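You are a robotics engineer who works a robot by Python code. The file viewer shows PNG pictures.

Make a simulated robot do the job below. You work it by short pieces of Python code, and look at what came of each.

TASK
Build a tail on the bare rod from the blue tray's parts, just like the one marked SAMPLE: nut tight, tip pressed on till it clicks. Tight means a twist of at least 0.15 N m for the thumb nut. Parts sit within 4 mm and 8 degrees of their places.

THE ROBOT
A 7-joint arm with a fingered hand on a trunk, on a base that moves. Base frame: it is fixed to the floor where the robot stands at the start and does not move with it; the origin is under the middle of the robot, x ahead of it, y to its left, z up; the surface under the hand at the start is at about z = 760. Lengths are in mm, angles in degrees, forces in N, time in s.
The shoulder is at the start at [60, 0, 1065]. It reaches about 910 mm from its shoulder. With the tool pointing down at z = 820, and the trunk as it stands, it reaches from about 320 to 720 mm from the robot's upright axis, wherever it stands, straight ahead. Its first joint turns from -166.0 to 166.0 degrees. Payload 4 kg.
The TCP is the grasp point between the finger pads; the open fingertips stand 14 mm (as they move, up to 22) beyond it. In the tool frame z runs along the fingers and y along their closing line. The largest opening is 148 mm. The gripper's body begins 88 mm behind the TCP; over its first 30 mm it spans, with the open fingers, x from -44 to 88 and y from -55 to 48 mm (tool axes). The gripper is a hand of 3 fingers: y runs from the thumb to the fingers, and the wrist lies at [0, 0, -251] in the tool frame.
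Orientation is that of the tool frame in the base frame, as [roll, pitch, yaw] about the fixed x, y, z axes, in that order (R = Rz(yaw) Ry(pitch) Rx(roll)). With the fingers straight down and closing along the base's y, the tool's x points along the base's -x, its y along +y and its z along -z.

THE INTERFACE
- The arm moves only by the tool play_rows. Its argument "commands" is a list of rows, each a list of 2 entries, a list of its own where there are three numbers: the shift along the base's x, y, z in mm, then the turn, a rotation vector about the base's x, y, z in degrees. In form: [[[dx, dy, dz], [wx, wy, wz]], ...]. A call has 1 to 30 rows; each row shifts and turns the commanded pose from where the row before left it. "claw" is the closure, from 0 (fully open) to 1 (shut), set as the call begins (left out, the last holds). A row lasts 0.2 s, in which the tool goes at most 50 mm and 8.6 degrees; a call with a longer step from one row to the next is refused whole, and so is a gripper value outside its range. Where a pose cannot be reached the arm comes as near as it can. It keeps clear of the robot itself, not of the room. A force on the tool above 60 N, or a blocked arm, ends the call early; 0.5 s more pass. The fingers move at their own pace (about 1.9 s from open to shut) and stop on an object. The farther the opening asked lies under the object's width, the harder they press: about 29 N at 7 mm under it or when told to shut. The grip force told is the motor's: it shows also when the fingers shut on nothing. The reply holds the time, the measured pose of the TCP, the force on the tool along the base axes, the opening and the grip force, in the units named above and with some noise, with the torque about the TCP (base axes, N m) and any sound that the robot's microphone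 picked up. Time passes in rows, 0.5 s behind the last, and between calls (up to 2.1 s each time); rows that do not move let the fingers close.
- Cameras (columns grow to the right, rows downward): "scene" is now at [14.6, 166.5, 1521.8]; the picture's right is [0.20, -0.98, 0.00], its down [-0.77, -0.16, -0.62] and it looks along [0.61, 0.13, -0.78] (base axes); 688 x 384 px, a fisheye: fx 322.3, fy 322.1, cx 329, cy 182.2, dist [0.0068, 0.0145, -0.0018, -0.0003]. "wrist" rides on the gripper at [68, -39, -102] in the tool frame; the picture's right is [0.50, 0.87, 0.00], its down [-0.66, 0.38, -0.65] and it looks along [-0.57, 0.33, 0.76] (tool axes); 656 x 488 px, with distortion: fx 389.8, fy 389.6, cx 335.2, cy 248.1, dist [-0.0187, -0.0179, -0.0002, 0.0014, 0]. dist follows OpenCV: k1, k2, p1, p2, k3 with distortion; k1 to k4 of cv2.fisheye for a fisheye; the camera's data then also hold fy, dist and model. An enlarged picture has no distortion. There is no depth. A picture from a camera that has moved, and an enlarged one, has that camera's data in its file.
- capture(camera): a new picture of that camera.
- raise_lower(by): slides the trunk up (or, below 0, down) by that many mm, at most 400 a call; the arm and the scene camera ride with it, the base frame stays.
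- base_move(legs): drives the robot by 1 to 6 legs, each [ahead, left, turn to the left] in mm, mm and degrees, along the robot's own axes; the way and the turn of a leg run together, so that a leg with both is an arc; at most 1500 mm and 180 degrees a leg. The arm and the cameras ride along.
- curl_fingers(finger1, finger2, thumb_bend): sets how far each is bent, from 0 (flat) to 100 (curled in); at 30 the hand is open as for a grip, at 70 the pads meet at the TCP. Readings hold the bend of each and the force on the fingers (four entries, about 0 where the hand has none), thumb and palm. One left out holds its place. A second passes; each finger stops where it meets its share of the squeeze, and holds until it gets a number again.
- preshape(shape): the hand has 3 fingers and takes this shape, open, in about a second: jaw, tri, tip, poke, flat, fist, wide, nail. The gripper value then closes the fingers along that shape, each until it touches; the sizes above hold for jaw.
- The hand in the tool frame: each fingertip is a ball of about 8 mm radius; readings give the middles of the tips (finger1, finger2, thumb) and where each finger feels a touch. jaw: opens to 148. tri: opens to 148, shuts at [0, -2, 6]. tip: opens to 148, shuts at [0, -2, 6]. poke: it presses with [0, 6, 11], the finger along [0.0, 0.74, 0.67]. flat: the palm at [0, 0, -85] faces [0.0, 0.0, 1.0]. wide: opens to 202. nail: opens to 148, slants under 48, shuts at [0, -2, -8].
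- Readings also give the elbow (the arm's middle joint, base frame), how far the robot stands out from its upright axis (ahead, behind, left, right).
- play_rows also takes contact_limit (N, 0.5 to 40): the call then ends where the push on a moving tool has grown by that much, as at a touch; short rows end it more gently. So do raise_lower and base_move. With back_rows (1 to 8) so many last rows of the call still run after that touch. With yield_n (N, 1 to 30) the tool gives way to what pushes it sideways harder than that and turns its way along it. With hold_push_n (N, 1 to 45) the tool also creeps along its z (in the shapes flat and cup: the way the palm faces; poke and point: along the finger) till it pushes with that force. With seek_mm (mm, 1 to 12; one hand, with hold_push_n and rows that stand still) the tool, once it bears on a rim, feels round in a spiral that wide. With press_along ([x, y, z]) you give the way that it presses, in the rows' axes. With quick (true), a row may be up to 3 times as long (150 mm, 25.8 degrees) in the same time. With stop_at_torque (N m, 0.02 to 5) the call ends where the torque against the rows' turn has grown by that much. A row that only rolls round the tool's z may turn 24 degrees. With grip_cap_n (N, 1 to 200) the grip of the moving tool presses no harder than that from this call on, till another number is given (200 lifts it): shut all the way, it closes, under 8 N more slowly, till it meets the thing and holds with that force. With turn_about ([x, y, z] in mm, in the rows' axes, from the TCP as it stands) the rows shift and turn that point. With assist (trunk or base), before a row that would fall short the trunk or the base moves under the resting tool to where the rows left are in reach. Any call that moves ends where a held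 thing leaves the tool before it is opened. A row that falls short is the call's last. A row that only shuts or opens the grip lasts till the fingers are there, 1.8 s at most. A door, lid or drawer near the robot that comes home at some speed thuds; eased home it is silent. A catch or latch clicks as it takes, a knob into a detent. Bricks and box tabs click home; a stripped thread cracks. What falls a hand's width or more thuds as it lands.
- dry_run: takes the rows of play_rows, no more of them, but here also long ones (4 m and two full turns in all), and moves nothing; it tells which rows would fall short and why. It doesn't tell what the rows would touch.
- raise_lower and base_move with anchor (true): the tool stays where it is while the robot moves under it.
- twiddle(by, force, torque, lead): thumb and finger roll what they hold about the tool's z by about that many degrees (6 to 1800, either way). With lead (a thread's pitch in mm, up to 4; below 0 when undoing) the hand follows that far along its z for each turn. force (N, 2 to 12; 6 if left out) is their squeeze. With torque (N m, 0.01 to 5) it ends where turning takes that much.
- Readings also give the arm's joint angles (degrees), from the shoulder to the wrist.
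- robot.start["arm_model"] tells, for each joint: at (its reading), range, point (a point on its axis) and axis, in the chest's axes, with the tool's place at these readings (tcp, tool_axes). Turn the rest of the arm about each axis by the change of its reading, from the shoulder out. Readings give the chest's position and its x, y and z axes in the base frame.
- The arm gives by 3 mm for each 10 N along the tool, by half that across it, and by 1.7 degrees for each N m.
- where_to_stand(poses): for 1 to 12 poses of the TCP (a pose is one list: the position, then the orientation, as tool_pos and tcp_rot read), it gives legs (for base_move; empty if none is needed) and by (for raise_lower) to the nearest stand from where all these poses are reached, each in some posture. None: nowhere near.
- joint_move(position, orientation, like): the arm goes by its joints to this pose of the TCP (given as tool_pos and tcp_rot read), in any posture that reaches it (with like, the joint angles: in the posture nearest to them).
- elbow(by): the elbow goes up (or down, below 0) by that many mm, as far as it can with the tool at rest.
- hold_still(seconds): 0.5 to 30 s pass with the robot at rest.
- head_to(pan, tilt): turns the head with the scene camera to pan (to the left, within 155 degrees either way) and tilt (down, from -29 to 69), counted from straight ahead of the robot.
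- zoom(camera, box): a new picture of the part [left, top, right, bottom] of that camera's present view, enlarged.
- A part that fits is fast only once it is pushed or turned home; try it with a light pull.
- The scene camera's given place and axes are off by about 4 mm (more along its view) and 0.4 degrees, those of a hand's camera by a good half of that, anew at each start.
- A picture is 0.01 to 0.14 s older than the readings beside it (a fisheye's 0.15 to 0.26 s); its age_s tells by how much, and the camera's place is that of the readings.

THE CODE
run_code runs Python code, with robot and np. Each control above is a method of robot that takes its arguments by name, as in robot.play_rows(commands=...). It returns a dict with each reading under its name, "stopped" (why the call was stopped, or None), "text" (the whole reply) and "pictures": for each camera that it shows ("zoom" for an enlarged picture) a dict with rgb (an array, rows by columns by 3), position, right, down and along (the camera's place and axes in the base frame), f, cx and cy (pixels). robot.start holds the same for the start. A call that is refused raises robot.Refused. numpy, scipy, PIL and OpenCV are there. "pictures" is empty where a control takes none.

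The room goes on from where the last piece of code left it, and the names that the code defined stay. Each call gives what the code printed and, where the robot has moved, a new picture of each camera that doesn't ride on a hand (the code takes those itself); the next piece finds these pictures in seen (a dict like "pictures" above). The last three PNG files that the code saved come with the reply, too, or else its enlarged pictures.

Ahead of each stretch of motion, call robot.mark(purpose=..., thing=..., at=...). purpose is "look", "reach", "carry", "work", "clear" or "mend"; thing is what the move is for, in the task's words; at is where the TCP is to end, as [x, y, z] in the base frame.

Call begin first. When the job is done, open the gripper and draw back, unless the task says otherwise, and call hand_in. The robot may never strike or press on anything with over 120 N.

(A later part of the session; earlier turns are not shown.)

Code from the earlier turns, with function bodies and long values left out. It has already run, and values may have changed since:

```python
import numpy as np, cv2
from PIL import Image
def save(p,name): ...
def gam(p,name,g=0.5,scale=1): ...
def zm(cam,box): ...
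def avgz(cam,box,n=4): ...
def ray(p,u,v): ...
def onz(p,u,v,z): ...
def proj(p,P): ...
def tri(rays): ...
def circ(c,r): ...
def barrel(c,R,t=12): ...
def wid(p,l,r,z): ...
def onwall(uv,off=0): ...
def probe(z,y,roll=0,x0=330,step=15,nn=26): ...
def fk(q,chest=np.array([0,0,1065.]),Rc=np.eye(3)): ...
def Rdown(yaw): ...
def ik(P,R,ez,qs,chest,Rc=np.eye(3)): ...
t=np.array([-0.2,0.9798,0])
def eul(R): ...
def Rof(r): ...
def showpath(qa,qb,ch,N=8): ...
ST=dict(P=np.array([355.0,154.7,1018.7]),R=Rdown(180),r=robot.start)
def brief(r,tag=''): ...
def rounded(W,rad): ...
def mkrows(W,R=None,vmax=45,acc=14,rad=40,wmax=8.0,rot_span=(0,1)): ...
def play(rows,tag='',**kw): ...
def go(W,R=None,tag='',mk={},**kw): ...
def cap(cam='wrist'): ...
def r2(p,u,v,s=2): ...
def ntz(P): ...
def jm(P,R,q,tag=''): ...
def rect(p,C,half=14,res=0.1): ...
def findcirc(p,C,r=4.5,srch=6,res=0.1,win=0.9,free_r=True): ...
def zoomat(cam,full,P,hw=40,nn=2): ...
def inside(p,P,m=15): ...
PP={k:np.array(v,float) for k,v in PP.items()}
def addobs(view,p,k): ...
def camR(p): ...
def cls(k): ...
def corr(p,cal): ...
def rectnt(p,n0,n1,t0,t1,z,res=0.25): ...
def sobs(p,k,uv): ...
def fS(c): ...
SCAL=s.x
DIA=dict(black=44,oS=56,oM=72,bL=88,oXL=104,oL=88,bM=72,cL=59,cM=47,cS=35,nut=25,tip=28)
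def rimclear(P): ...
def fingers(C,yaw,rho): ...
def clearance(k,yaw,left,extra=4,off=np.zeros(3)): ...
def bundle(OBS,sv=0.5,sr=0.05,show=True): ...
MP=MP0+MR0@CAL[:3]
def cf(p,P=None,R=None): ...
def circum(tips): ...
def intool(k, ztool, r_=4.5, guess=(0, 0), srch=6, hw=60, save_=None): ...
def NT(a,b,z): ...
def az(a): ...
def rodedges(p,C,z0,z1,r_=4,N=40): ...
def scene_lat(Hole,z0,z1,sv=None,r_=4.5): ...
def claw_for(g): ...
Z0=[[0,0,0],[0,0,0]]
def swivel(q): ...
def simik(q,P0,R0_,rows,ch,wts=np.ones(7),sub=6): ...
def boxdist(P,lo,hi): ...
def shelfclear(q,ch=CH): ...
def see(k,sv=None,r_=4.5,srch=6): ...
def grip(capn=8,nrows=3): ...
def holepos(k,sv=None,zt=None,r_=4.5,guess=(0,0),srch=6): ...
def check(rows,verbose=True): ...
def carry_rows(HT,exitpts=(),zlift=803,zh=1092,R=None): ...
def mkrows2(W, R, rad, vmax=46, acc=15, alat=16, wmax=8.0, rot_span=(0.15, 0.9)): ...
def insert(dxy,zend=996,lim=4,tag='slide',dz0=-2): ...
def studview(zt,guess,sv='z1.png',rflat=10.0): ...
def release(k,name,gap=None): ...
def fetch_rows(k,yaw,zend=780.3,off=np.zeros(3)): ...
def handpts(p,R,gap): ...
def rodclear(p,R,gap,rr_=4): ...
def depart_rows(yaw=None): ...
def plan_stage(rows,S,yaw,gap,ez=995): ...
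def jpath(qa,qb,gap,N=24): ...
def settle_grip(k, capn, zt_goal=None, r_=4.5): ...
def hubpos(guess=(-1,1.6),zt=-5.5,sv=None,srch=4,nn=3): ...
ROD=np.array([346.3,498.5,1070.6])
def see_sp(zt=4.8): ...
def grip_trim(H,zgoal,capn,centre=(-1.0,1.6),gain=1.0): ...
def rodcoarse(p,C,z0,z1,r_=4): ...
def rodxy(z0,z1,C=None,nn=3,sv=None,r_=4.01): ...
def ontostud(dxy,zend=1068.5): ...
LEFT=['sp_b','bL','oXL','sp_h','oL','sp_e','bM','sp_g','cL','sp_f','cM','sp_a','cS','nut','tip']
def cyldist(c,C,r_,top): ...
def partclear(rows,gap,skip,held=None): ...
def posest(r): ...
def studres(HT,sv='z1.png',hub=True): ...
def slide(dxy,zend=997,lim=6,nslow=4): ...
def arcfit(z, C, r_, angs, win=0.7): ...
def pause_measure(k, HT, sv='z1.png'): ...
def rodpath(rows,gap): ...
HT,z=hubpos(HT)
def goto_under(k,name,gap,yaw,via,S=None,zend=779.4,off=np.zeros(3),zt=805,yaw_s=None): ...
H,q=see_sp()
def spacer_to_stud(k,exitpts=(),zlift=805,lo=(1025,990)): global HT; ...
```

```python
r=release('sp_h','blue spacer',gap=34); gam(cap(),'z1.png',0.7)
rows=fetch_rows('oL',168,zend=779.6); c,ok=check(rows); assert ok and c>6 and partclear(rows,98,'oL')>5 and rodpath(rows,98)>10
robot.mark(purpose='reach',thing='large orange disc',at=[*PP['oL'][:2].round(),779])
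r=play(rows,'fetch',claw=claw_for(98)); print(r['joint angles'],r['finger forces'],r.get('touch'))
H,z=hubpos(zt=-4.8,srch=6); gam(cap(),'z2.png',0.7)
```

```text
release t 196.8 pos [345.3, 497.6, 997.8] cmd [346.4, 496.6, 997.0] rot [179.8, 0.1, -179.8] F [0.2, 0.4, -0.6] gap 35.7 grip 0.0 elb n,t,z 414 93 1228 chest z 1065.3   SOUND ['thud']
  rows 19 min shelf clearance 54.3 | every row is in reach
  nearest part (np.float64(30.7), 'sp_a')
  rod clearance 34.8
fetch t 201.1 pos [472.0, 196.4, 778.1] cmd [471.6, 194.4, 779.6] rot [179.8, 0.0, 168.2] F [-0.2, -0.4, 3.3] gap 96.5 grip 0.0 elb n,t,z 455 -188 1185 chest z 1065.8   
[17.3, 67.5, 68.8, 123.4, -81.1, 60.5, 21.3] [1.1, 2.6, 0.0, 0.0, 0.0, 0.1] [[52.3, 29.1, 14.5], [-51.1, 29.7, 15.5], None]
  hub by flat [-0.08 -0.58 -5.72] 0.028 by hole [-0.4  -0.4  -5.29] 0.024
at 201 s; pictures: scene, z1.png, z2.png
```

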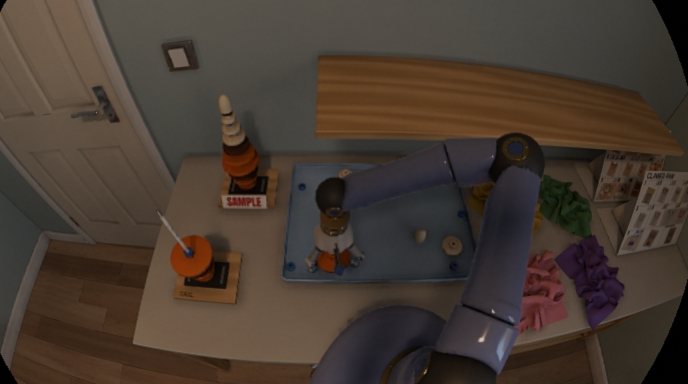

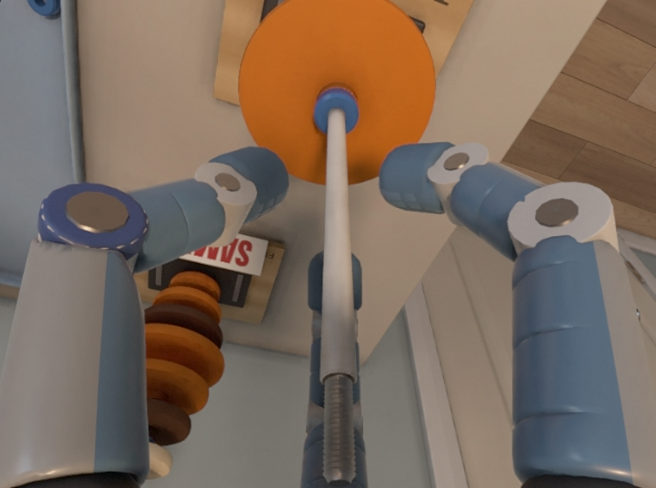

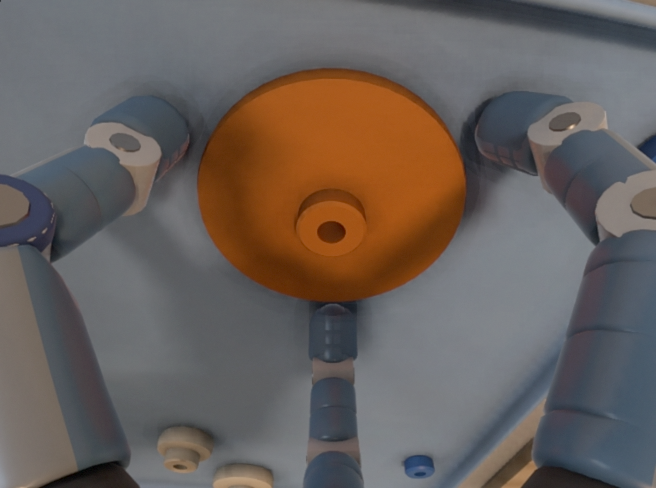

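```python
def disc_to_stud(k,name,exitpts=(),zlift=806,wr=None,zs=(1000,980)):
    global HT
    HT,z=hubpos(); r=ST['r']
    assert abs(r['finger_gap']-(DIA[k]-6))<7 and min(r['finger forces'][0],r['finger forces'][1],r['finger forces'][4])>3
    rows=carry_rows(HT,exitpts,zlift=zlift)+[Z0]; c,ok=check(rows); assert ok and c>4 and partclear(rows,DIA[k]-6,k,DIA[k])>3
    robot.mark(purpose='carry',thing=name,at=[345.5,497,997])
    r=play(rows,'carry'); print(r['finger forces']); LEFT.remove(k)
    HT,z=hubpos(HT); gam(cap(),'z3.png',0.7)
    Hole=ST['P']+ST['R']@HT; E=(posest(r)-ST['P']).mean(0); d=ROD-Hole-E*0.8+np.array([-0.3,0,0]); d[2]=0
    l,lat,rr,q=scene_lat(Hole,*zs); print('  by pose',d.round(2),'lateral',round(d@lat,2),'scene lateral',round(l,2),rr,round(q,3))
    if wr:
        C,kk,sd=rodxy(*wr); dw=C-Hole-0.7*az(30); dw[2]=0; print('  wrist',dw.round(2),kk,sd)
        if kk>30: d=(d+2*dw)/3
    d=d+lat*0.7*(l-0.2-d@lat); print('  use',d.round(2)); assert np.abs(d).max()<4 and q<0.08
    r=ontostud(d[:2]); assert not r['stopped']
    return pause_measure(k,HT)
r=grip_trim(H,H[2]+0.6,11,centre=(-0.5,1.2),gain=0.6)
Hn,a,b=disc_to_stud('oL','large orange disc')
```

```text
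grip t 202.4 pos [470.5, 194.6, 778.4] cmd [471.2, 193.5, 780.2] rot [179.8, -0.1, 168.2] F [0.3, -0.2, 0.9] gap 80.9 grip 11.2 elb n,t,z 454 -189 1184 chest z 1065.7   
  ff [9.0, 9.6, 0.0, 0.0, 8.4, 0.0] meanF [0.54, 0.28, 1.4] touch [[36.5, 21.5, 6.8], [-37.7, 20.8, 6.8], [1.1, -44.2, 5.8]]
  hub by flat [-1.48 -0.26 -5.8 ] 0.001 by hole [-1.78 -0.1  -5.37] 0.002
  rows 17 min shelf clearance 54.4 | every row is in reach
  nearest part (np.float64(37.2), 'sp_a')
carry t 205.9 pos [345.7, 497.8, 1092.1] cmd [344.8, 498.8, 1092.0] rot [-179.9, 0.2, -179.9] F [0.1, 0.5, -0.1] gap 81.2 grip 11.3 elb n,t,z 381 113 1252 chest z 1063.7   
[9.0, 9.0, 0.0, 0.0, 8.9, 0.1]
  hub by flat [-1.7  -0.31 -5.94] 0.002 by hole [-1.98 -0.17 -5.57] 0.004
  by pose [-0.97  0.18  0.  ] lateral 0.92 scene lateral 0.67 4.46 0.029
  use [-0.7   0.02  0.  ]
stud t 207.7 pos [343.2, 497.1, 1069.6] cmd [344.1, 498.8, 1068.5] rot [-180.0, 0.2, -179.9] F [0.0, 0.2, 0.8] gap 81.2 grip 10.9 elb n,t,z 391 105 1248 chest z 1063.7   
  hole now [-1.38 -0.43 -6.1 ] was [-1.7  -0.31 -5.94] 0.028
  stud-hole by size [ 1.76  0.45 -2.67] z 1071.93 q 0.018 | two views [ 0.81 -0.06 -1.33] z 1073.27 e 0.46 q 0.02 0.044
at 208 s; pictures: scene, z3.png, z1.png, z2.png
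```

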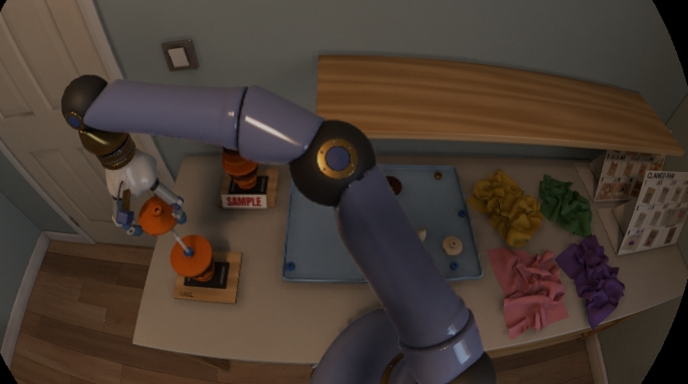

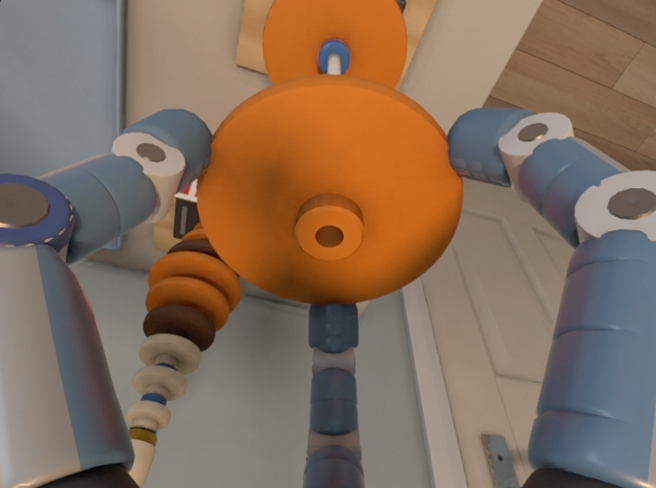

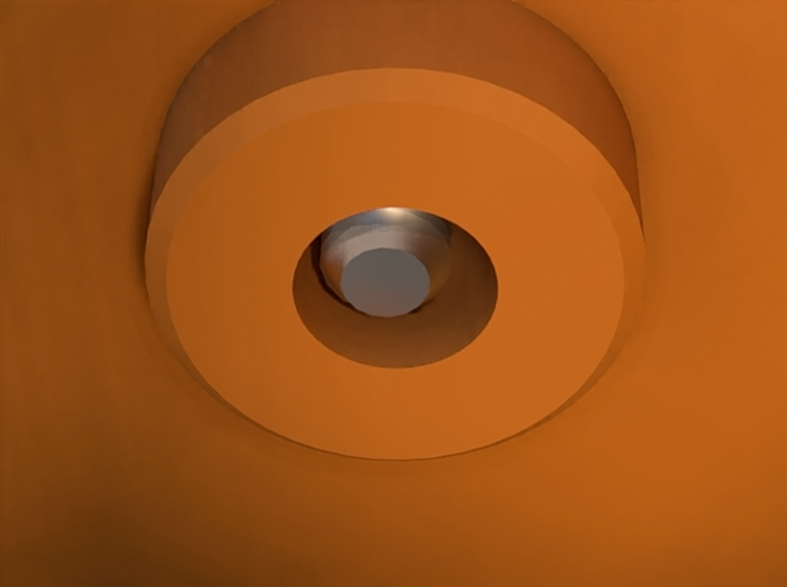

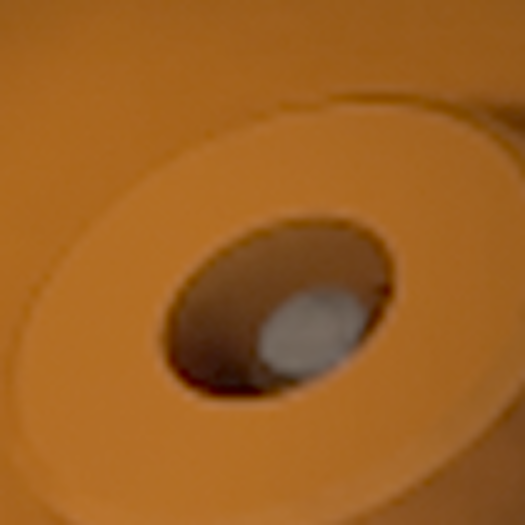

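```python
def scene_side(Hn,a,b):
    fs=corr(cap('scene'),SCAL); p=corr(zoomat('scene',fs,Hn+[0,-3.5,0],27,8),SCAL)
    Ph,r1s,q1s=findcirc(p,Hn+[0,-3.5,0],4.5,srch=3.5,win=0.5,free_r=False); p=dict(p); p['position']=p['position']+(Hn-Ph)
    u,v=proj(p,Hn)[0]; im=np.asarray(p['rgb'],float); y0,x0=int(v)-22,int(u)-24; c=im[y0:y0+44,x0:x0+48]
    Ps,r4,q4=findcirc(p,Hn+b,r=2.0,srch=1.5,res=0.05,win=0.35,free_r=False)
    v_=(Hn-p['position'])[:2]; v_/=np.linalg.norm(v_); lat=np.array([-v_[1],v_[0],0]); l=(Ps-Hn)@lat
    d1=(Hn+a)-(ST['P']+ST['R']@MP); d1/=d1[2]; s_=(l-a@lat)/(d1@lat); out=a+s_*d1
    big=cv2.resize(((c/255)**0.5*255).astype(np.uint8),None,fx=12,fy=12,interpolation=cv2.INTER_CUBIC)
    for C_,r_ in((Ps,2.0),(Hn,4.5)):
        for q in (proj(p,circ(C_,r_))[::6]-[x0,y0]+.5)*12-.5: cv2.circle(big,(int(q[0]),int(q[1])),1,(0,255,0),-1)
    Image.fromarray(big).save('z2.png'); print('  scene lateral',round(l,2),'->',out.round(2),round(q4,3)); return out
c_=scene_side(Hn,a,b)
print((posest(ST['r'])-ST['P']).round(1).tolist())
```

```text
scene lateral -0.36 -> [ 0.17 -0.41 -0.43] 0.041
[[-1.0, -0.2, -0.2], [-0.9, -1.7, 1.1], [-0.4, -1.4, 0.9]]
at 208 s; pictures: z2.png
```

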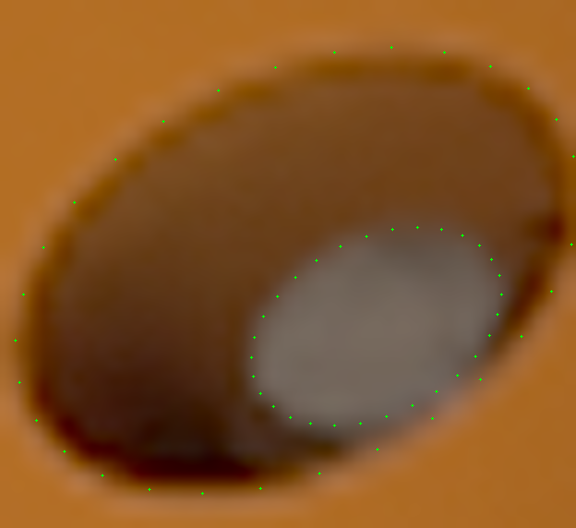

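```python
r=robot.hold_still(seconds=0.5); brief(r,'still'); print((posest(r)-ST['P']).round(1).tolist(),r.get('mean force'))
Hn,a,b=pause_measure('oL',HT)
c_=scene_side(Hn,a,b)
```

```text
still t 208.2 pos [343.4, 497.1, 1069.8] cmd [344.1, 498.8, 1068.5] rot [-180.0, 0.1, -179.9] F [1.3, 0.2, 0.1] gap 81.2 grip 11.2 elb n,t,z 391 105 1248 chest z 1063.7   
[[-0.8, -0.5, -0.2], [-0.7, -1.7, 1.3], [-0.5, -1.4, 1.0]] [-0.06, 0.05, -0.35]
  hole now [-1.59 -0.36 -5.83] was [-1.7  -0.31 -5.94] 0.03
  stud-hole by size [ 1.4   0.38 -2.57] z 1071.76 q 0.018 | two views [ 1.17  0.26 -2.24] z 1072.09 e 0.01 q 0.02 0.04
  scene lateral -0.86 -> [ 1.16  0.25 -2.23] 0.046
at 208 s; pictures: scene, z1.png, z2.png
```

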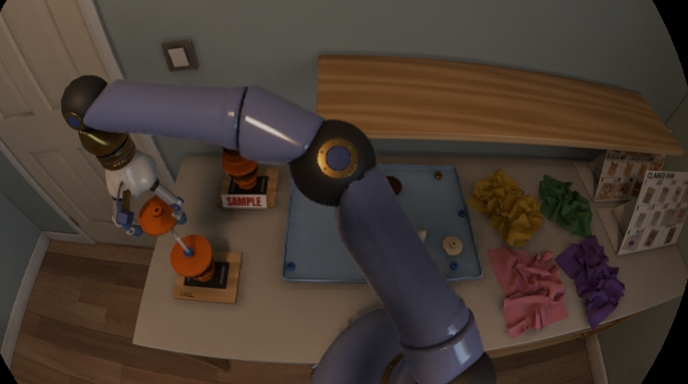

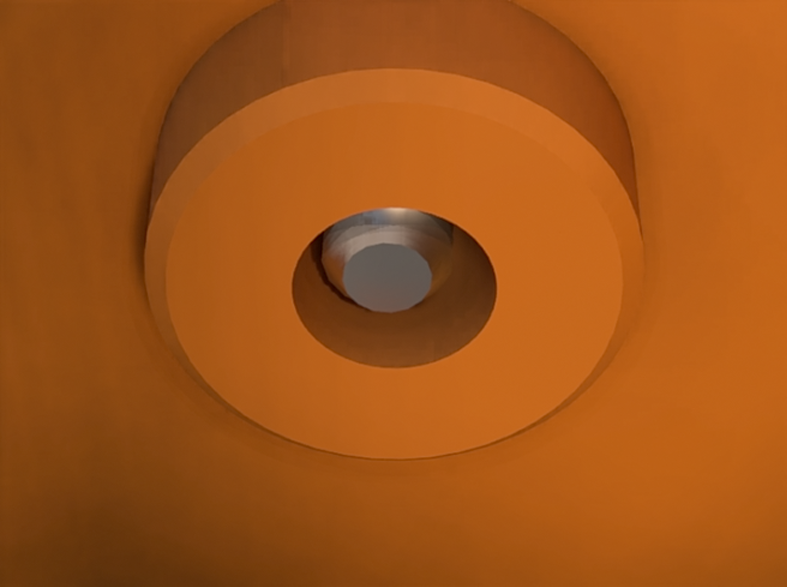

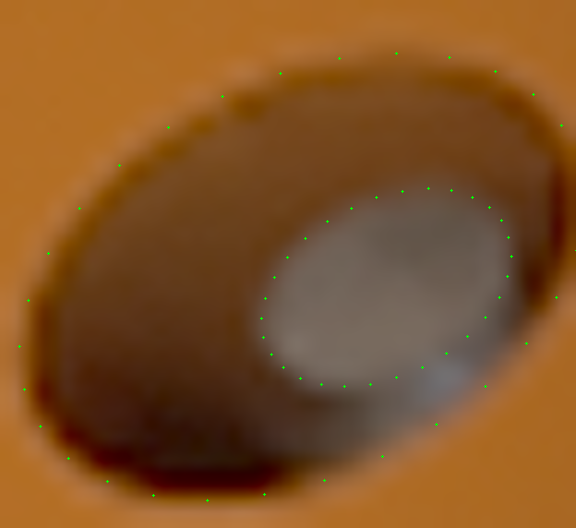

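```python
def ontostud(dxy,zend=1068.5):
    z=ST['P'][2]; rem=z-2-zend-2; k=int(np.ceil(rem/4.9))
    rows=[[[float(dxy[0]),float(dxy[1]),-2],[0,0,0]]]+[[[0,0,-rem/k],[0,0,0]]]*k+[[[0,0,-2],[0,0,0]]]+[Z0]*2
    r=play(rows,'stud',contact_limit=3); return r
r=slide([1.2,0.28],lim=4,nslow=5); gam(cap(),'z1.png',0.7)
```

```text
slide t 212.6 pos [344.2, 499.4, 997.2] cmd [345.3, 499.1, 997.0] rot [-180.0, 0.2, 180.0] F [-1.7, -0.4, 0.7] gap 81.1 grip 10.9 elb n,t,z 409 99 1228 chest z 1065.4   
  ff [9.5, 9.0, 0.0, 0.0, 9.9, 0.0]
at 213 s; pictures: scene, z1.png
```

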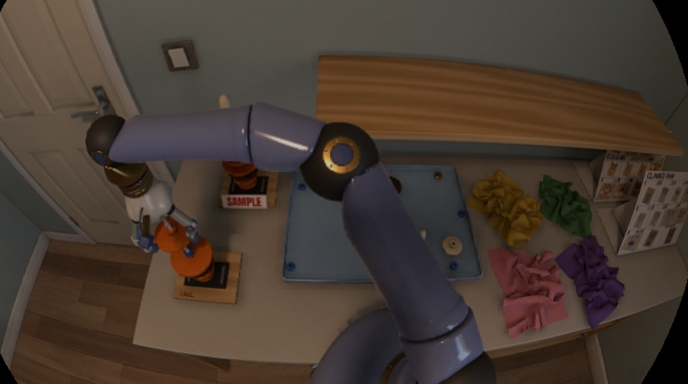

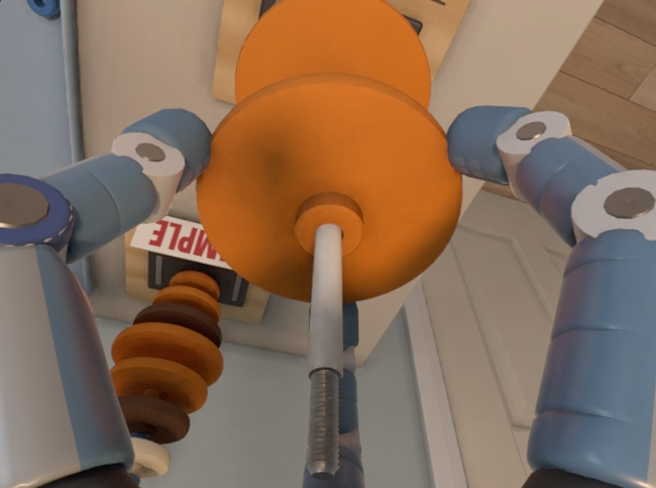

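```python
r=release('oL','large orange disc'); gam(cap(),'z1.png',0.7)
r=goto_under('sp_b','blue spacer',32,191.5,[(545,155)],S=NT(505,150,814),zt=802,zend=779.6)
H,q=see_sp(); gam(cap(),'z2.png',0.7)
```

```text
release t 213.8 pos [344.3, 499.7, 997.2] cmd [345.3, 499.1, 997.0] rot [-180.0, 0.1, 180.0] F [0.1, -0.7, 0.0] gap 95.0 grip 0.0 elb n,t,z 409 99 1228 chest z 1065.4   
  rod clearance 20.1
  joint path: shelf, rod, lowest, tilt (43, 87, 797, 6)
depart t 216.2 pos [354.7, 378.4, 1076.6] cmd [356.4, 378.9, 1075.0] rot [-179.9, 0.2, 180.0] F [-1.1, -0.3, 0.3] gap 33.1 grip 0.0 elb n,t,z 410 -27 1294 chest z 1064.8   
stage t 218.2 pos [464.4, 248.1, 813.6] cmd [464.8, 248.0, 814.0] rot [180.0, -0.2, -168.5] F [0.6, -0.1, -0.5] gap 33.5 grip 0.1 elb n,t,z 480 -172 1023 chest z 1067.9   
  q [13.5, 98.0, 94.6, 117.5, -94.8, 97.7, 1.8]
  rows 10 min shelf clearance 11.7 | every row is in reach
  nearest part (np.float64(36.3), 'sp_a')
in t 220.7 pos [672.7, 325.7, 779.1] cmd [673.9, 326.3, 779.6] rot [-179.9, -0.1, -168.5] F [0.5, 0.7, 0.2] gap 33.5 grip 0.1 elb n,t,z 495 -48 1042 chest z 1067.1   
  ff [0.0, 0.0, 0.0, 0.1, 0.0, 0.0] None
  spacer in tool [-0.2   1.27  5.3 ] 0.03
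at 221 s; pictures: scene, z1.png, z2.png
```

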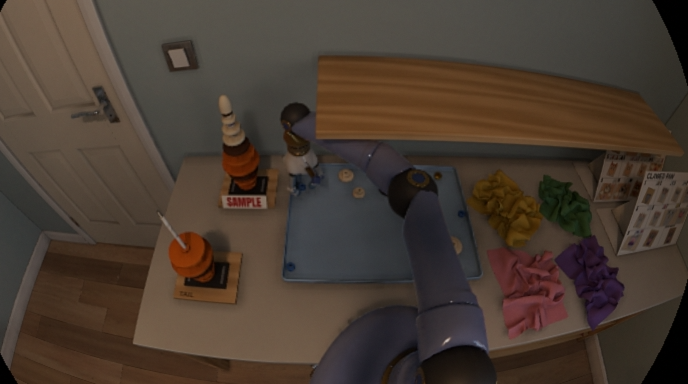

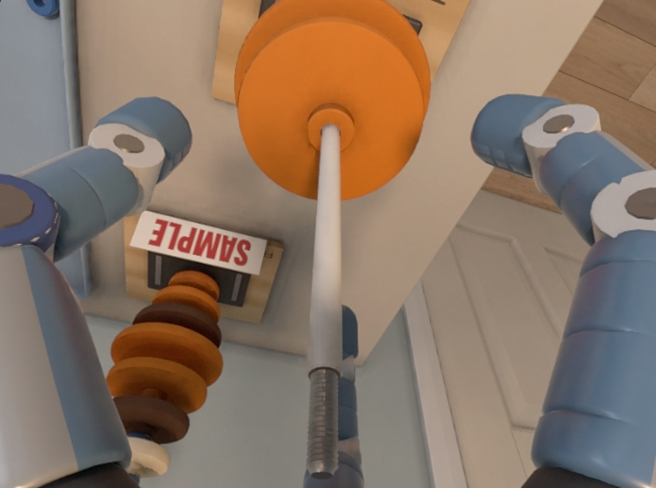

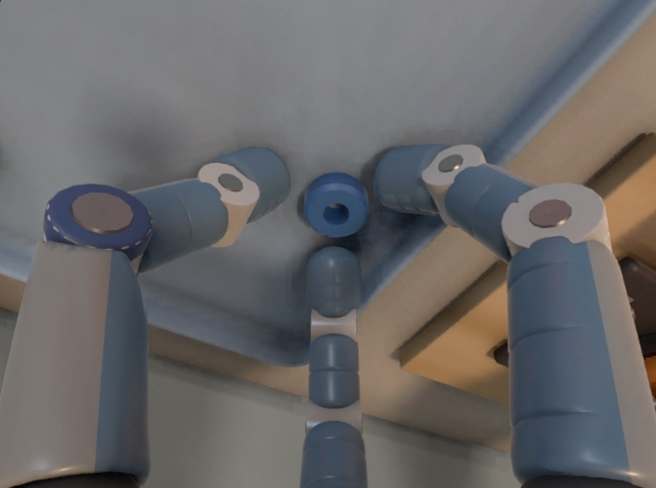

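```python
r=grip_trim(H,4.7,8,gain=0.4)
a,b,d=spacer_to_stud('sp_b',[(512,165)],zlift=800)
```

```text
grip t 222.0 pos [672.8, 325.7, 777.8] cmd [673.7, 326.2, 779.0] rot [-179.8, 0.0, -168.5] F [-0.6, 0.6, 0.6] gap 18.4 grip 8.0 elb n,t,z 499 -52 1039 chest z 1067.0   
  ff [6.1, 6.7, 0.1, 0.0, 6.4, 0.0] meanF [-0.18, -0.38, 2.04] touch [[8.3, 6.6, 4.8], [-10.1, 6.6, 4.4], [-1.4, -9.3, 6.2]]
  spacer in tool [-2.34  2.76  4.16] 0.029
  rows 22 min shelf clearance 8.2 | every row is in reach
  nearest part (np.float64(30.3), 'sp_a')
carry t 226.6 pos [343.9, 494.8, 1092.1] cmd [344.0, 495.7, 1092.0] rot [-179.8, -0.1, -179.9] F [-0.1, -0.3, -0.7] gap 18.3 grip 7.7 elb n,t,z 385 109 1252 chest z 1064.3   
[6.0, 7.2, 0.1, 0.0, 5.3, 0.0]
  spacer in tool [-3.03  3.1   4.57] 0.03
  rod [ 346.61  499.53 1070.6 ] 41 0.02 less bias [-1.07  0.28]
stud t 228.6 pos [343.1, 495.8, 1067.7] cmd [342.9, 496.0, 1068.5] rot [-179.8, -0.1, -179.9] F [0.2, 0.0, 0.2] gap 18.0 grip 8.4 elb n,t,z 394 105 1248 chest z 1064.3   
  hole now [-3.13  3.03  4.57] was [-3.03  3.1   4.57] 0.01
  stud-hole by size [ 0.51 -0.84  9.02] z 1072.95 q 0.02 | two views [ 0.31 -0.95  9.29] z 1073.22 e 0.03 q 0.138 0.044
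  rod [ 346.63  498.54 1070.6 ] 41 0.027 less bias [ 0.01 -0.86]
at 229 s; pictures: scene, z3.png, z1.png, z2.png
```

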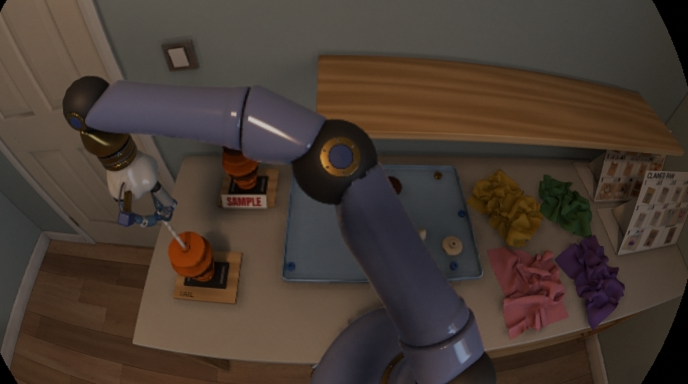

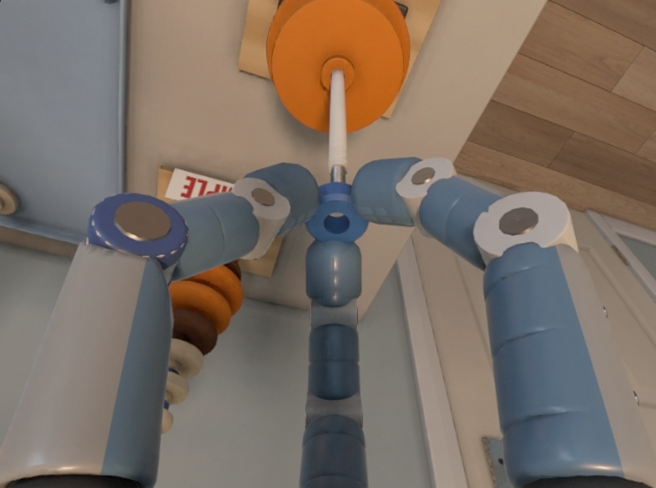

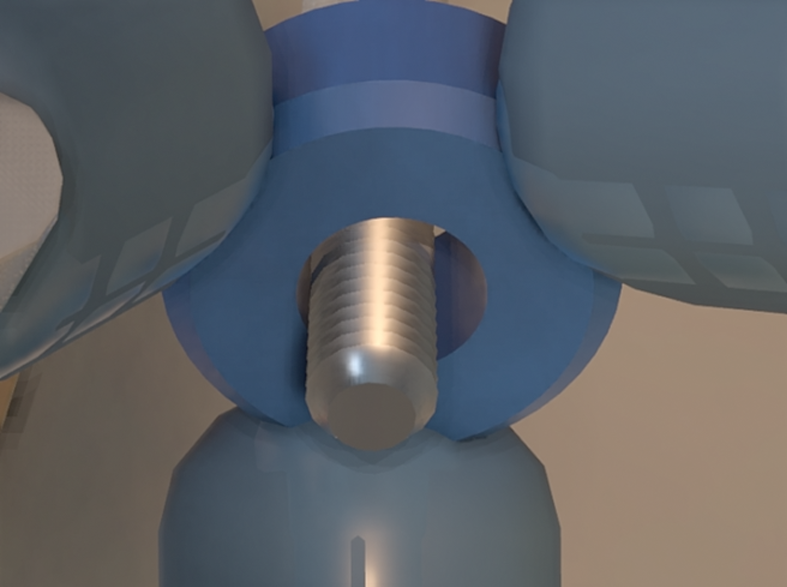

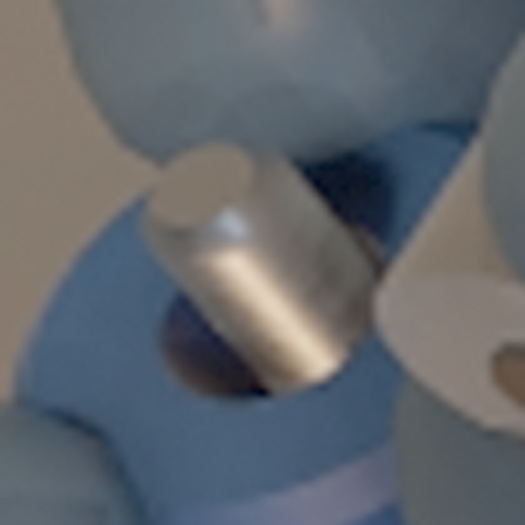

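```python
r=slide([0.28,-0.88],lim=4); gam(cap(),'z1.png',0.7)
```

```text
slide t 232.9 pos [343.4, 494.8, 996.6] cmd [343.2, 495.1, 997.0] rot [-179.8, -0.1, -179.9] F [-0.6, -0.1, 0.2] gap 19.0 grip 8.3 elb n,t,z 415 91 1225 chest z 1064.8   
  ff [5.9, 7.8, 0.1, 0.0, 5.3, 0.0]
at 233 s; pictures: scene, z1.png
```

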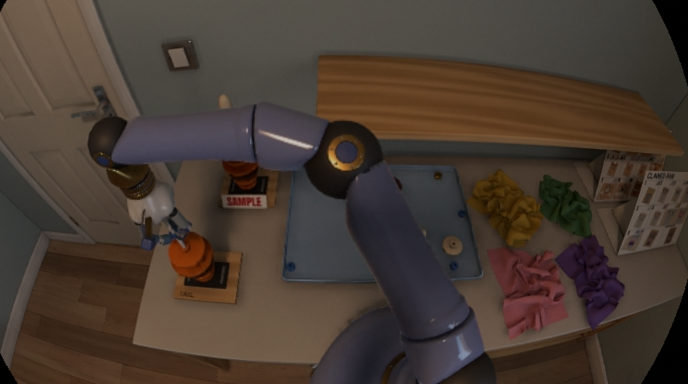

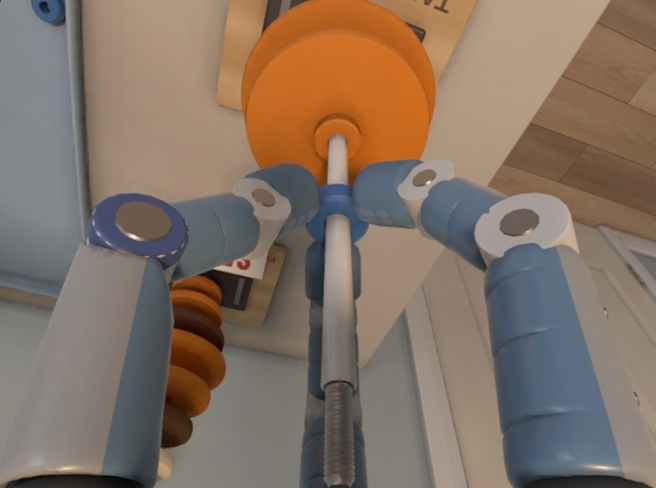

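```python
r=release('sp_b','blue spacer',gap=34); gam(cap(),'z1.png',0.7)
r=goto_under('bM','small brown disc',82,205,[(540,80)],zt=803,zend=779.7,yaw_s=192)
H,z=hubpos(zt=-4.8,srch=6); gam(cap(),'z2.png',0.7)
```

```text
release t 234.3 pos [343.3, 494.8, 996.7] cmd [343.2, 495.1, 997.0] rot [-179.8, -0.1, -179.9] F [-0.6, 0.0, -0.3] gap 35.9 grip 0.0 elb n,t,z 415 90 1227 chest z 1064.8   
  rod clearance 33.3
  joint path: shelf, rod, lowest, tilt (40, 84, 799, 7)
depart t 236.7 pos [356.3, 379.9, 1075.3] cmd [356.4, 378.9, 1075.0] rot [180.0, 0.1, -179.9] F [1.0, 0.3, -0.4] gap 82.6 grip 0.0 elb n,t,z 412 -22 1289 chest z 1064.0   
stage t 238.6 pos [469.8, 218.5, 814.7] cmd [470.8, 218.6, 816.0] rot [179.9, 0.1, -167.8] F [-0.3, 0.1, -0.4] gap 82.6 grip 0.0 elb n,t,z 463 -202 1023 chest z 1067.1   
  q [18.9, 98.0, 94.6, 121.1, -94.5, 98.0, -0.6]
  rows 12 min shelf clearance 13.5 | every row is in reach
  nearest part (np.float64(2.8), 'cS')
Traceback (most recent call last):
  File "code108", line 3, in <module>
    r=goto_under('bM','small brown disc',82,205,[(540,80)],zt=803,zend=779.7,yaw_s=192)
  File "code97", line 9, in goto_under
    rows=mkrows2(W,Rdown(yaw),[20]+[50]*(len(via)-1)+[11],vmax=38,acc=12); c,ok=check(rows); pc_=partclear(rows,gap,k); assert ok and c>6 and pc_>3
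                                                                                                                               ^^^^^^^^^^^^^^^^^^^^
AssertionError
at 239 s; pictures: scene, z1.png
```

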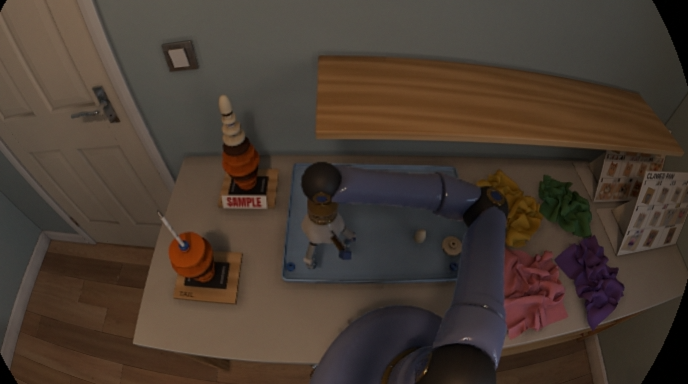

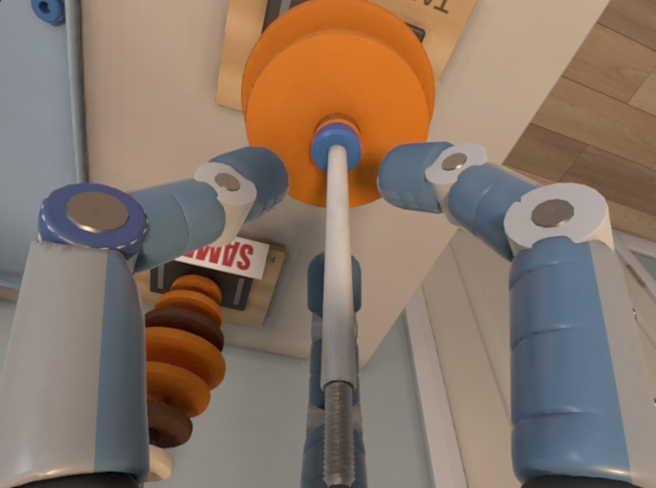

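```python
def go_in(k,gap,yaw,via,zend=779.7,off=np.zeros(3),zt=805,run=True):
    T=PP[k]+off; W=[NT(a_,b_,zt) for a_,b_ in via]+[np.r_[T[:2],zt-1],np.r_[T[:2],zend]]
    rows=mkrows2(W,Rdown(yaw),[20]+[50]*(len(via)-1)+[11],vmax=38,acc=12); c,ok=check(rows); pc_=partclear(rows,gap,k)
    if not run: return rows
    assert ok and c>6 and pc_>3
    r=play(rows,'in'); print('  ff',r['finger forces'],r.get('touch')); return r
r=go_in('bM',82,205,[(535,70),(650,-50)],zt=805)
H,z=hubpos(zt=-4.8,srch=6); gam(cap(),'z2.png',0.7)
```

```text
rows 13 min shelf clearance 11.2 | every row is in reach
  nearest part (np.float64(18.7), 'cS')
in t 241.7 pos [727.5, 71.3, 779.0] cmd [726.4, 72.9, 779.7] rot [-180.0, 0.0, -155.0] F [-0.6, -0.4, 1.5] gap 82.6 grip 0.0 elb n,t,z 447 -244 1039 chest z 1067.9   
  ff [0.6, 0.7, 0.0, 0.1, 0.0, 0.0] [[43.0, 27.4, 16.8], [-42.9, 24.7, 15.0], None]
  hub by flat [-0.12  2.24 -5.15] 0.027 by hole [-0.69  2.56 -4.32] 0.028
at 242 s; pictures: scene, z2.png
```

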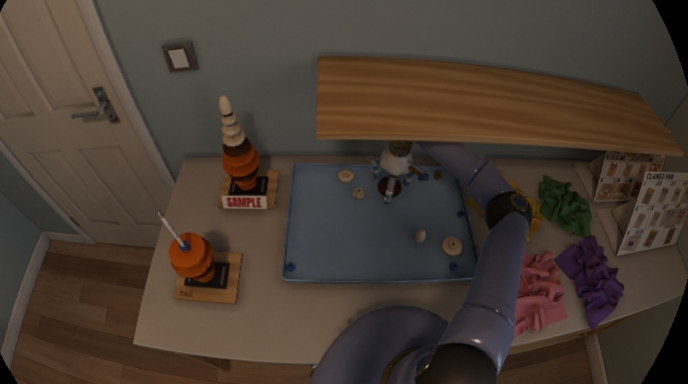

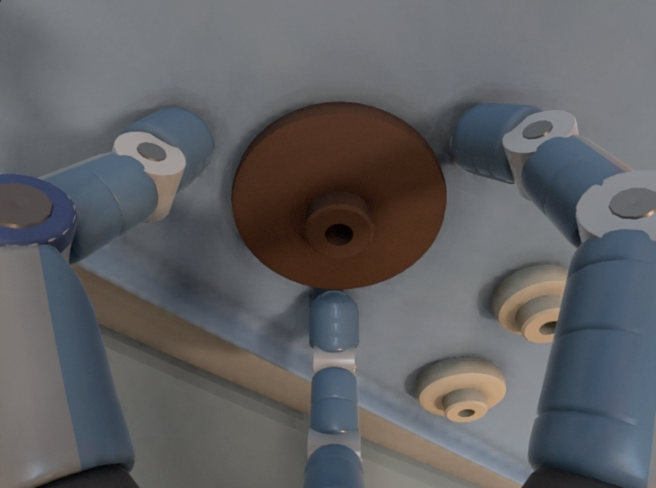

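```python
r=grip_trim(H,H[2],10,centre=(-0.5,1.4),gain=0.5)
Hn,a,b=disc_to_stud('bM','small brown disc',[(650,-40),(508,90)],zlift=804,wr=(965,945),zs=(1020,1000))
```

```text
grip t 243.4 pos [725.3, 73.2, 779.7] cmd [726.0, 73.2, 779.7] rot [-180.0, 0.0, -155.0] F [0.3, 0.3, -0.1] gap 63.6 grip 9.6 elb n,t,z 447 -244 1039 chest z 1067.8   
  ff [8.7, 9.3, 0.0, 0.1, 8.7, 0.1] meanF [-0.02, -0.23, 0.34] touch [[31.5, 18.9, 5.6], [-31.1, 17.3, 6.6], [-0.7, -34.7, 6.1]]
  hub by flat [ 0.08  1.48 -5.61] 0.032 by hole [-0.41  1.78 -4.87] 0.028
  rows 24 min shelf clearance 8.1 | every row is in reach
  nearest part (np.float64(18.9), 'cS')
carry t 248.4 pos [345.7, 499.1, 1092.4] cmd [346.4, 497.0, 1092.0] rot [-179.9, -0.2, -179.6] F [0.3, 0.9, 0.3] gap 63.6 grip 9.9 elb n,t,z 382 109 1253 chest z 1065.0   
[8.9, 8.5, 0.0, 0.1, 9.3, 0.0]
  hub by flat [-0.35  1.35 -5.41] 0.031 by hole [-0.57  1.47 -5.12] 0.001
  by pose [-0.21 -0.43  0.  ] lateral -0.04 scene lateral -0.46 4.44 0.029
  wrist [-0.33 -1.21  0.  ] 41 0.013
  use [-0.04 -1.1   0.  ]
stud t 250.2 pos [345.3, 496.3, 1068.2] cmd [346.3, 495.9, 1068.5] rot [180.0, -0.1, 179.7] F [-0.2, 0.0, 0.1] gap 63.6 grip 10.0 elb n,t,z 395 102 1249 chest z 1064.9   
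  hole now [-0.52  1.41 -5.39] was [-0.35  1.35 -5.41] 0.029
  stud-hole by size [-0.12  0.42 -1.68] z 1072.2 q 0.019 | two views [-0.47  0.22 -1.18] z 1072.71 e 0.03 q 0.037 0.037
at 250 s; pictures: scene, z3.png, z1.png, z2.png
```

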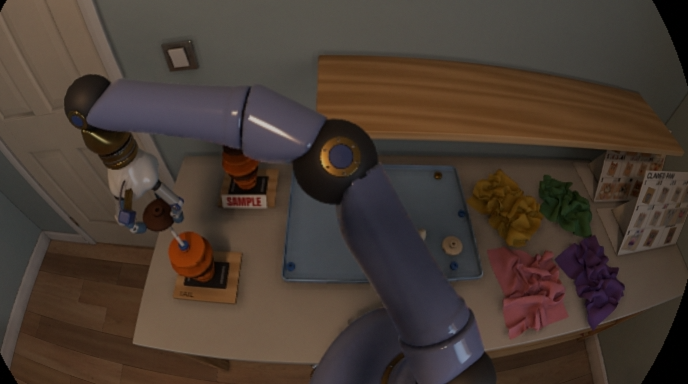

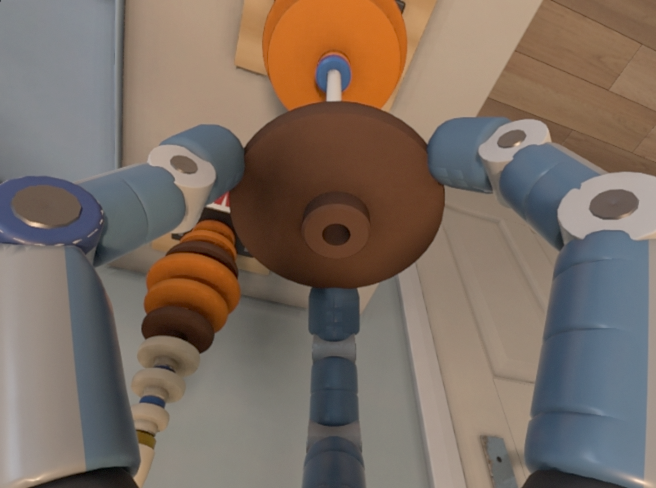

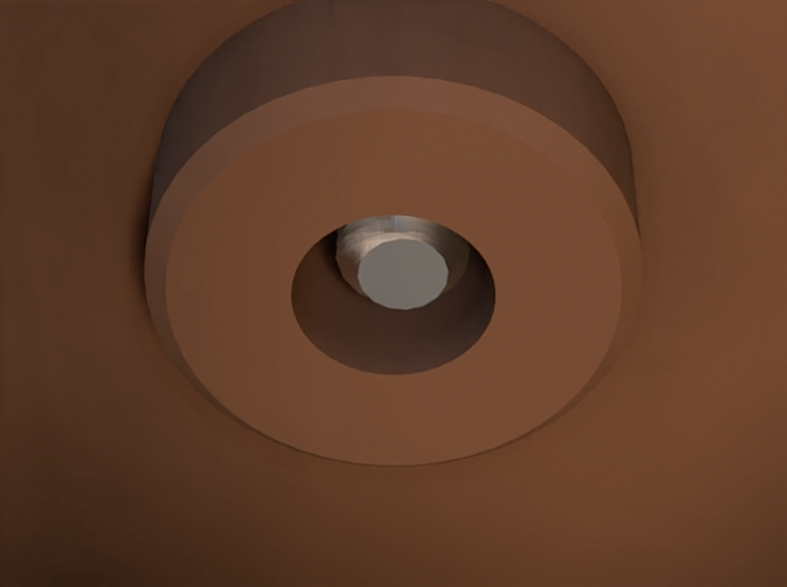

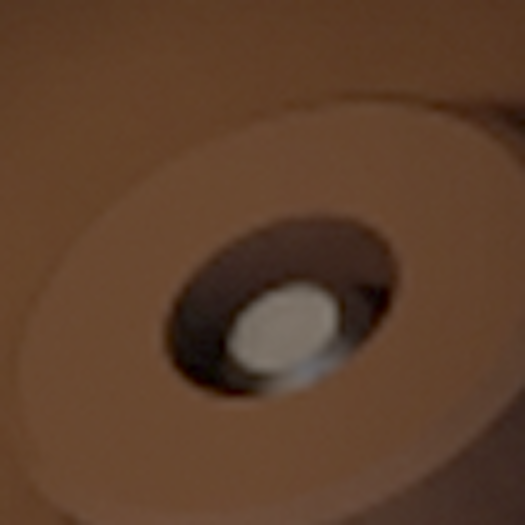

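```python
r=slide([-0.42,0.25],lim=4); gam(cap(),'z1.png',0.7)
fs=corr(cap('scene'),SCAL)
p=corr(zoomat('scene',fs,PP['sp_g'],27,5),SCAL); P,rr,q=findcirc(p,PP['sp_g'],4.5,5); print(ntz(P),ntz(PP['sp_g']),rr,q)
A=rectnt(p,590,665,-315,-245,775,0.1)
p=corr(zoomat('scene',fs,PP['sp_a'],27,5),SCAL); P,rr,q=findcirc(p,PP['sp_a'],4.5,5); print(ntz(P),ntz(PP['sp_a']),rr,q)
B=rectnt(p,430,505,165,235,775,0.1)
Image.fromarray(np.hstack([B,A])).save('z2.png')
```

```text
slide t 254.4 pos [346.9, 498.6, 996.6] cmd [345.9, 496.2, 997.0] rot [-179.9, -0.1, 179.8] F [0.1, -0.5, -0.3] gap 63.7 grip 9.8 elb n,t,z 420 93 1222 chest z 1065.6   
  ff [8.8, 8.8, 0.0, 0.1, 10.1, 0.0]
[ 627.  -281.4  774.3] [ 626.8 -279.5  774.3] 4.3244761306055945 0.060039391346851545
[473.2 200.6 775. ] [473.1 202.4 775. ] 4.375338217966813 0.0560576041216434
at 254 s; pictures: scene, z1.png, z2.png
```

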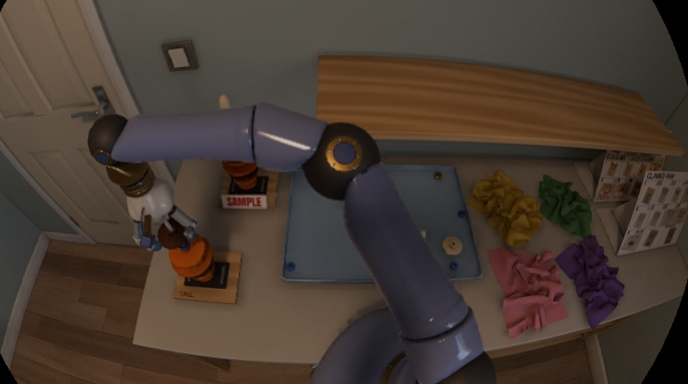

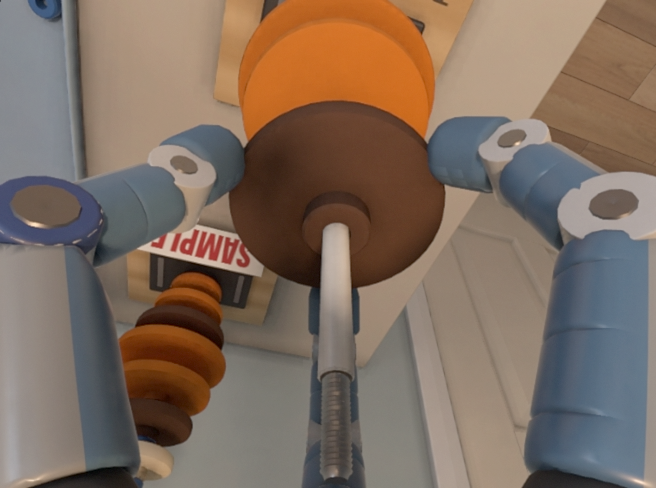

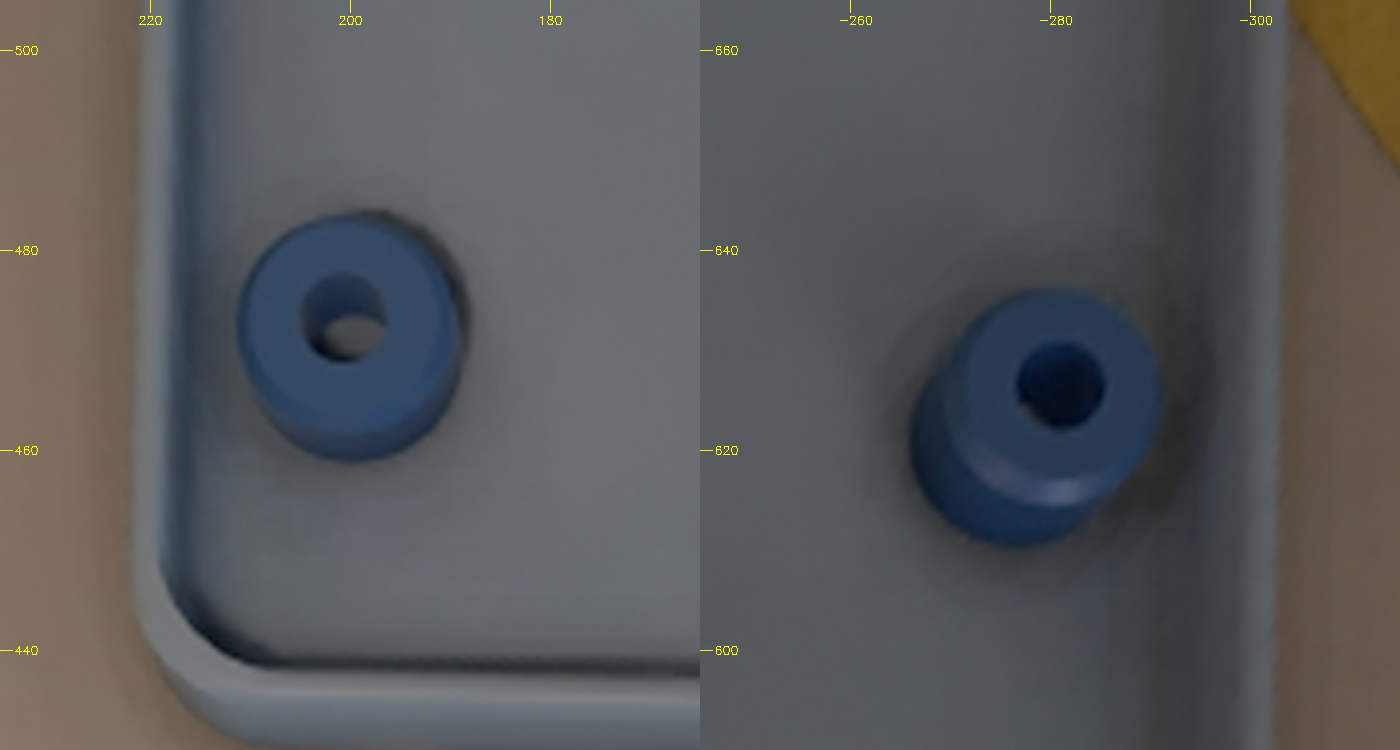

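```python
def stage_low(k,name,gap,yaw_s,S=None):
    S=NT(505,120,816) if S is None else S
    rows=depart_rows(); rodpath(rows,gap); qb,res=plan_stage(rows,S,yaw_s,gap); assert res[0]>20 and res[1]>20 and res[2]>792
    robot.mark(purpose='reach',thing=name,at=[*PP[k][:2].round(),779])
    r=play(rows,'depart',claw=claw_for(gap)); assert not r['stopped']
    r=jm(S,Rdown(yaw_s),qb,'stage'); assert not r['stopped'] and swivel(r['joint angles'])>92; return r
r=release('bM','small brown disc'); gam(cap(),'z1.png',0.7)
r=stage_low('sp_g','blue spacer',33,170)
T=PP['sp_g']+7*t
rows=mkrows2([NT(540,70,803),NT(650,-70,802),NT(650,-200,800),np.r_[T[:2],797]],Rdown(132.5),[20,70,50],vmax=42,acc=12)+[Z0]; c,ok=check(rows); pc_=partclear(rows,33,'sp_g')
assert ok and c>6 and pc_>5
r=play(rows,'hover'); print(r['joint angles'],r['fingertips'])
full=cf(cap()); gam(full,'z2.png',0.7); z=cf(zoomat('wrist',full,PP['sp_g'],90,3)); P,rr,q=findcirc(z,PP['sp_g'],4.5,6); cam=z['position']; P2=cam+(P-cam)*4.5/rr; print(ntz(P),ntz(P2),q)
Image.fromarray(rectnt(z,600,655,-312,-250,776,0.08)).save('z3.png')
```

```text
release t 255.6 pos [347.0, 498.8, 996.9] cmd [345.9, 496.2, 997.0] rot [180.0, -0.1, 179.7] F [-0.3, -1.0, 0.3] gap 79.8 grip 0.0 elb n,t,z 416 95 1224 chest z 1065.6   
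  rod clearance 17.3
  joint path: shelf, rod, lowest, tilt (40, 86, 799, 7)
depart t 258.1 pos [356.8, 378.4, 1076.3] cmd [356.4, 378.9, 1075.0] rot [179.9, 0.0, 179.7] F [-0.1, -0.5, -0.4] gap 33.6 grip 0.1 elb n,t,z 413 -23 1286 chest z 1064.1   
stage t 260.1 pos [471.2, 218.9, 815.7] cmd [470.8, 218.6, 816.0] rot [-179.9, -0.1, 169.9] F [0.3, 0.1, -0.5] gap 33.6 grip 0.0 elb n,t,z 470 -202 1024 chest z 1068.6   
  q [18.8, 98.0, 94.6, 120.8, -94.5, 98.1, 21.5]
  rows 15 min shelf clearance 12.3 | every row is in reach
  nearest part (np.float64(33.8), 'tip')
hover t 263.2 pos [668.3, -141.2, 797.3] cmd [668.6, -141.6, 797.0] rot [-180.0, -0.2, 132.3] F [0.1, -0.1, 0.0] gap 33.6 grip 0.0 elb n,t,z 316 -361 1040 chest z 1069.0   
[57.7, 95.0, 91.8, 92.1, -94.9, 92.1, -8.1] [[21.4, 12.9, 6.5], [-21.8, 13.0, 6.0], [-0.2, -25.8, 6.3]]
[ 627.  -279.3  774.3] [ 627.4 -279.6  773.6] 0.028068921025145244
at 263 s; pictures: scene, z1.png, z2.png, z3.png
```

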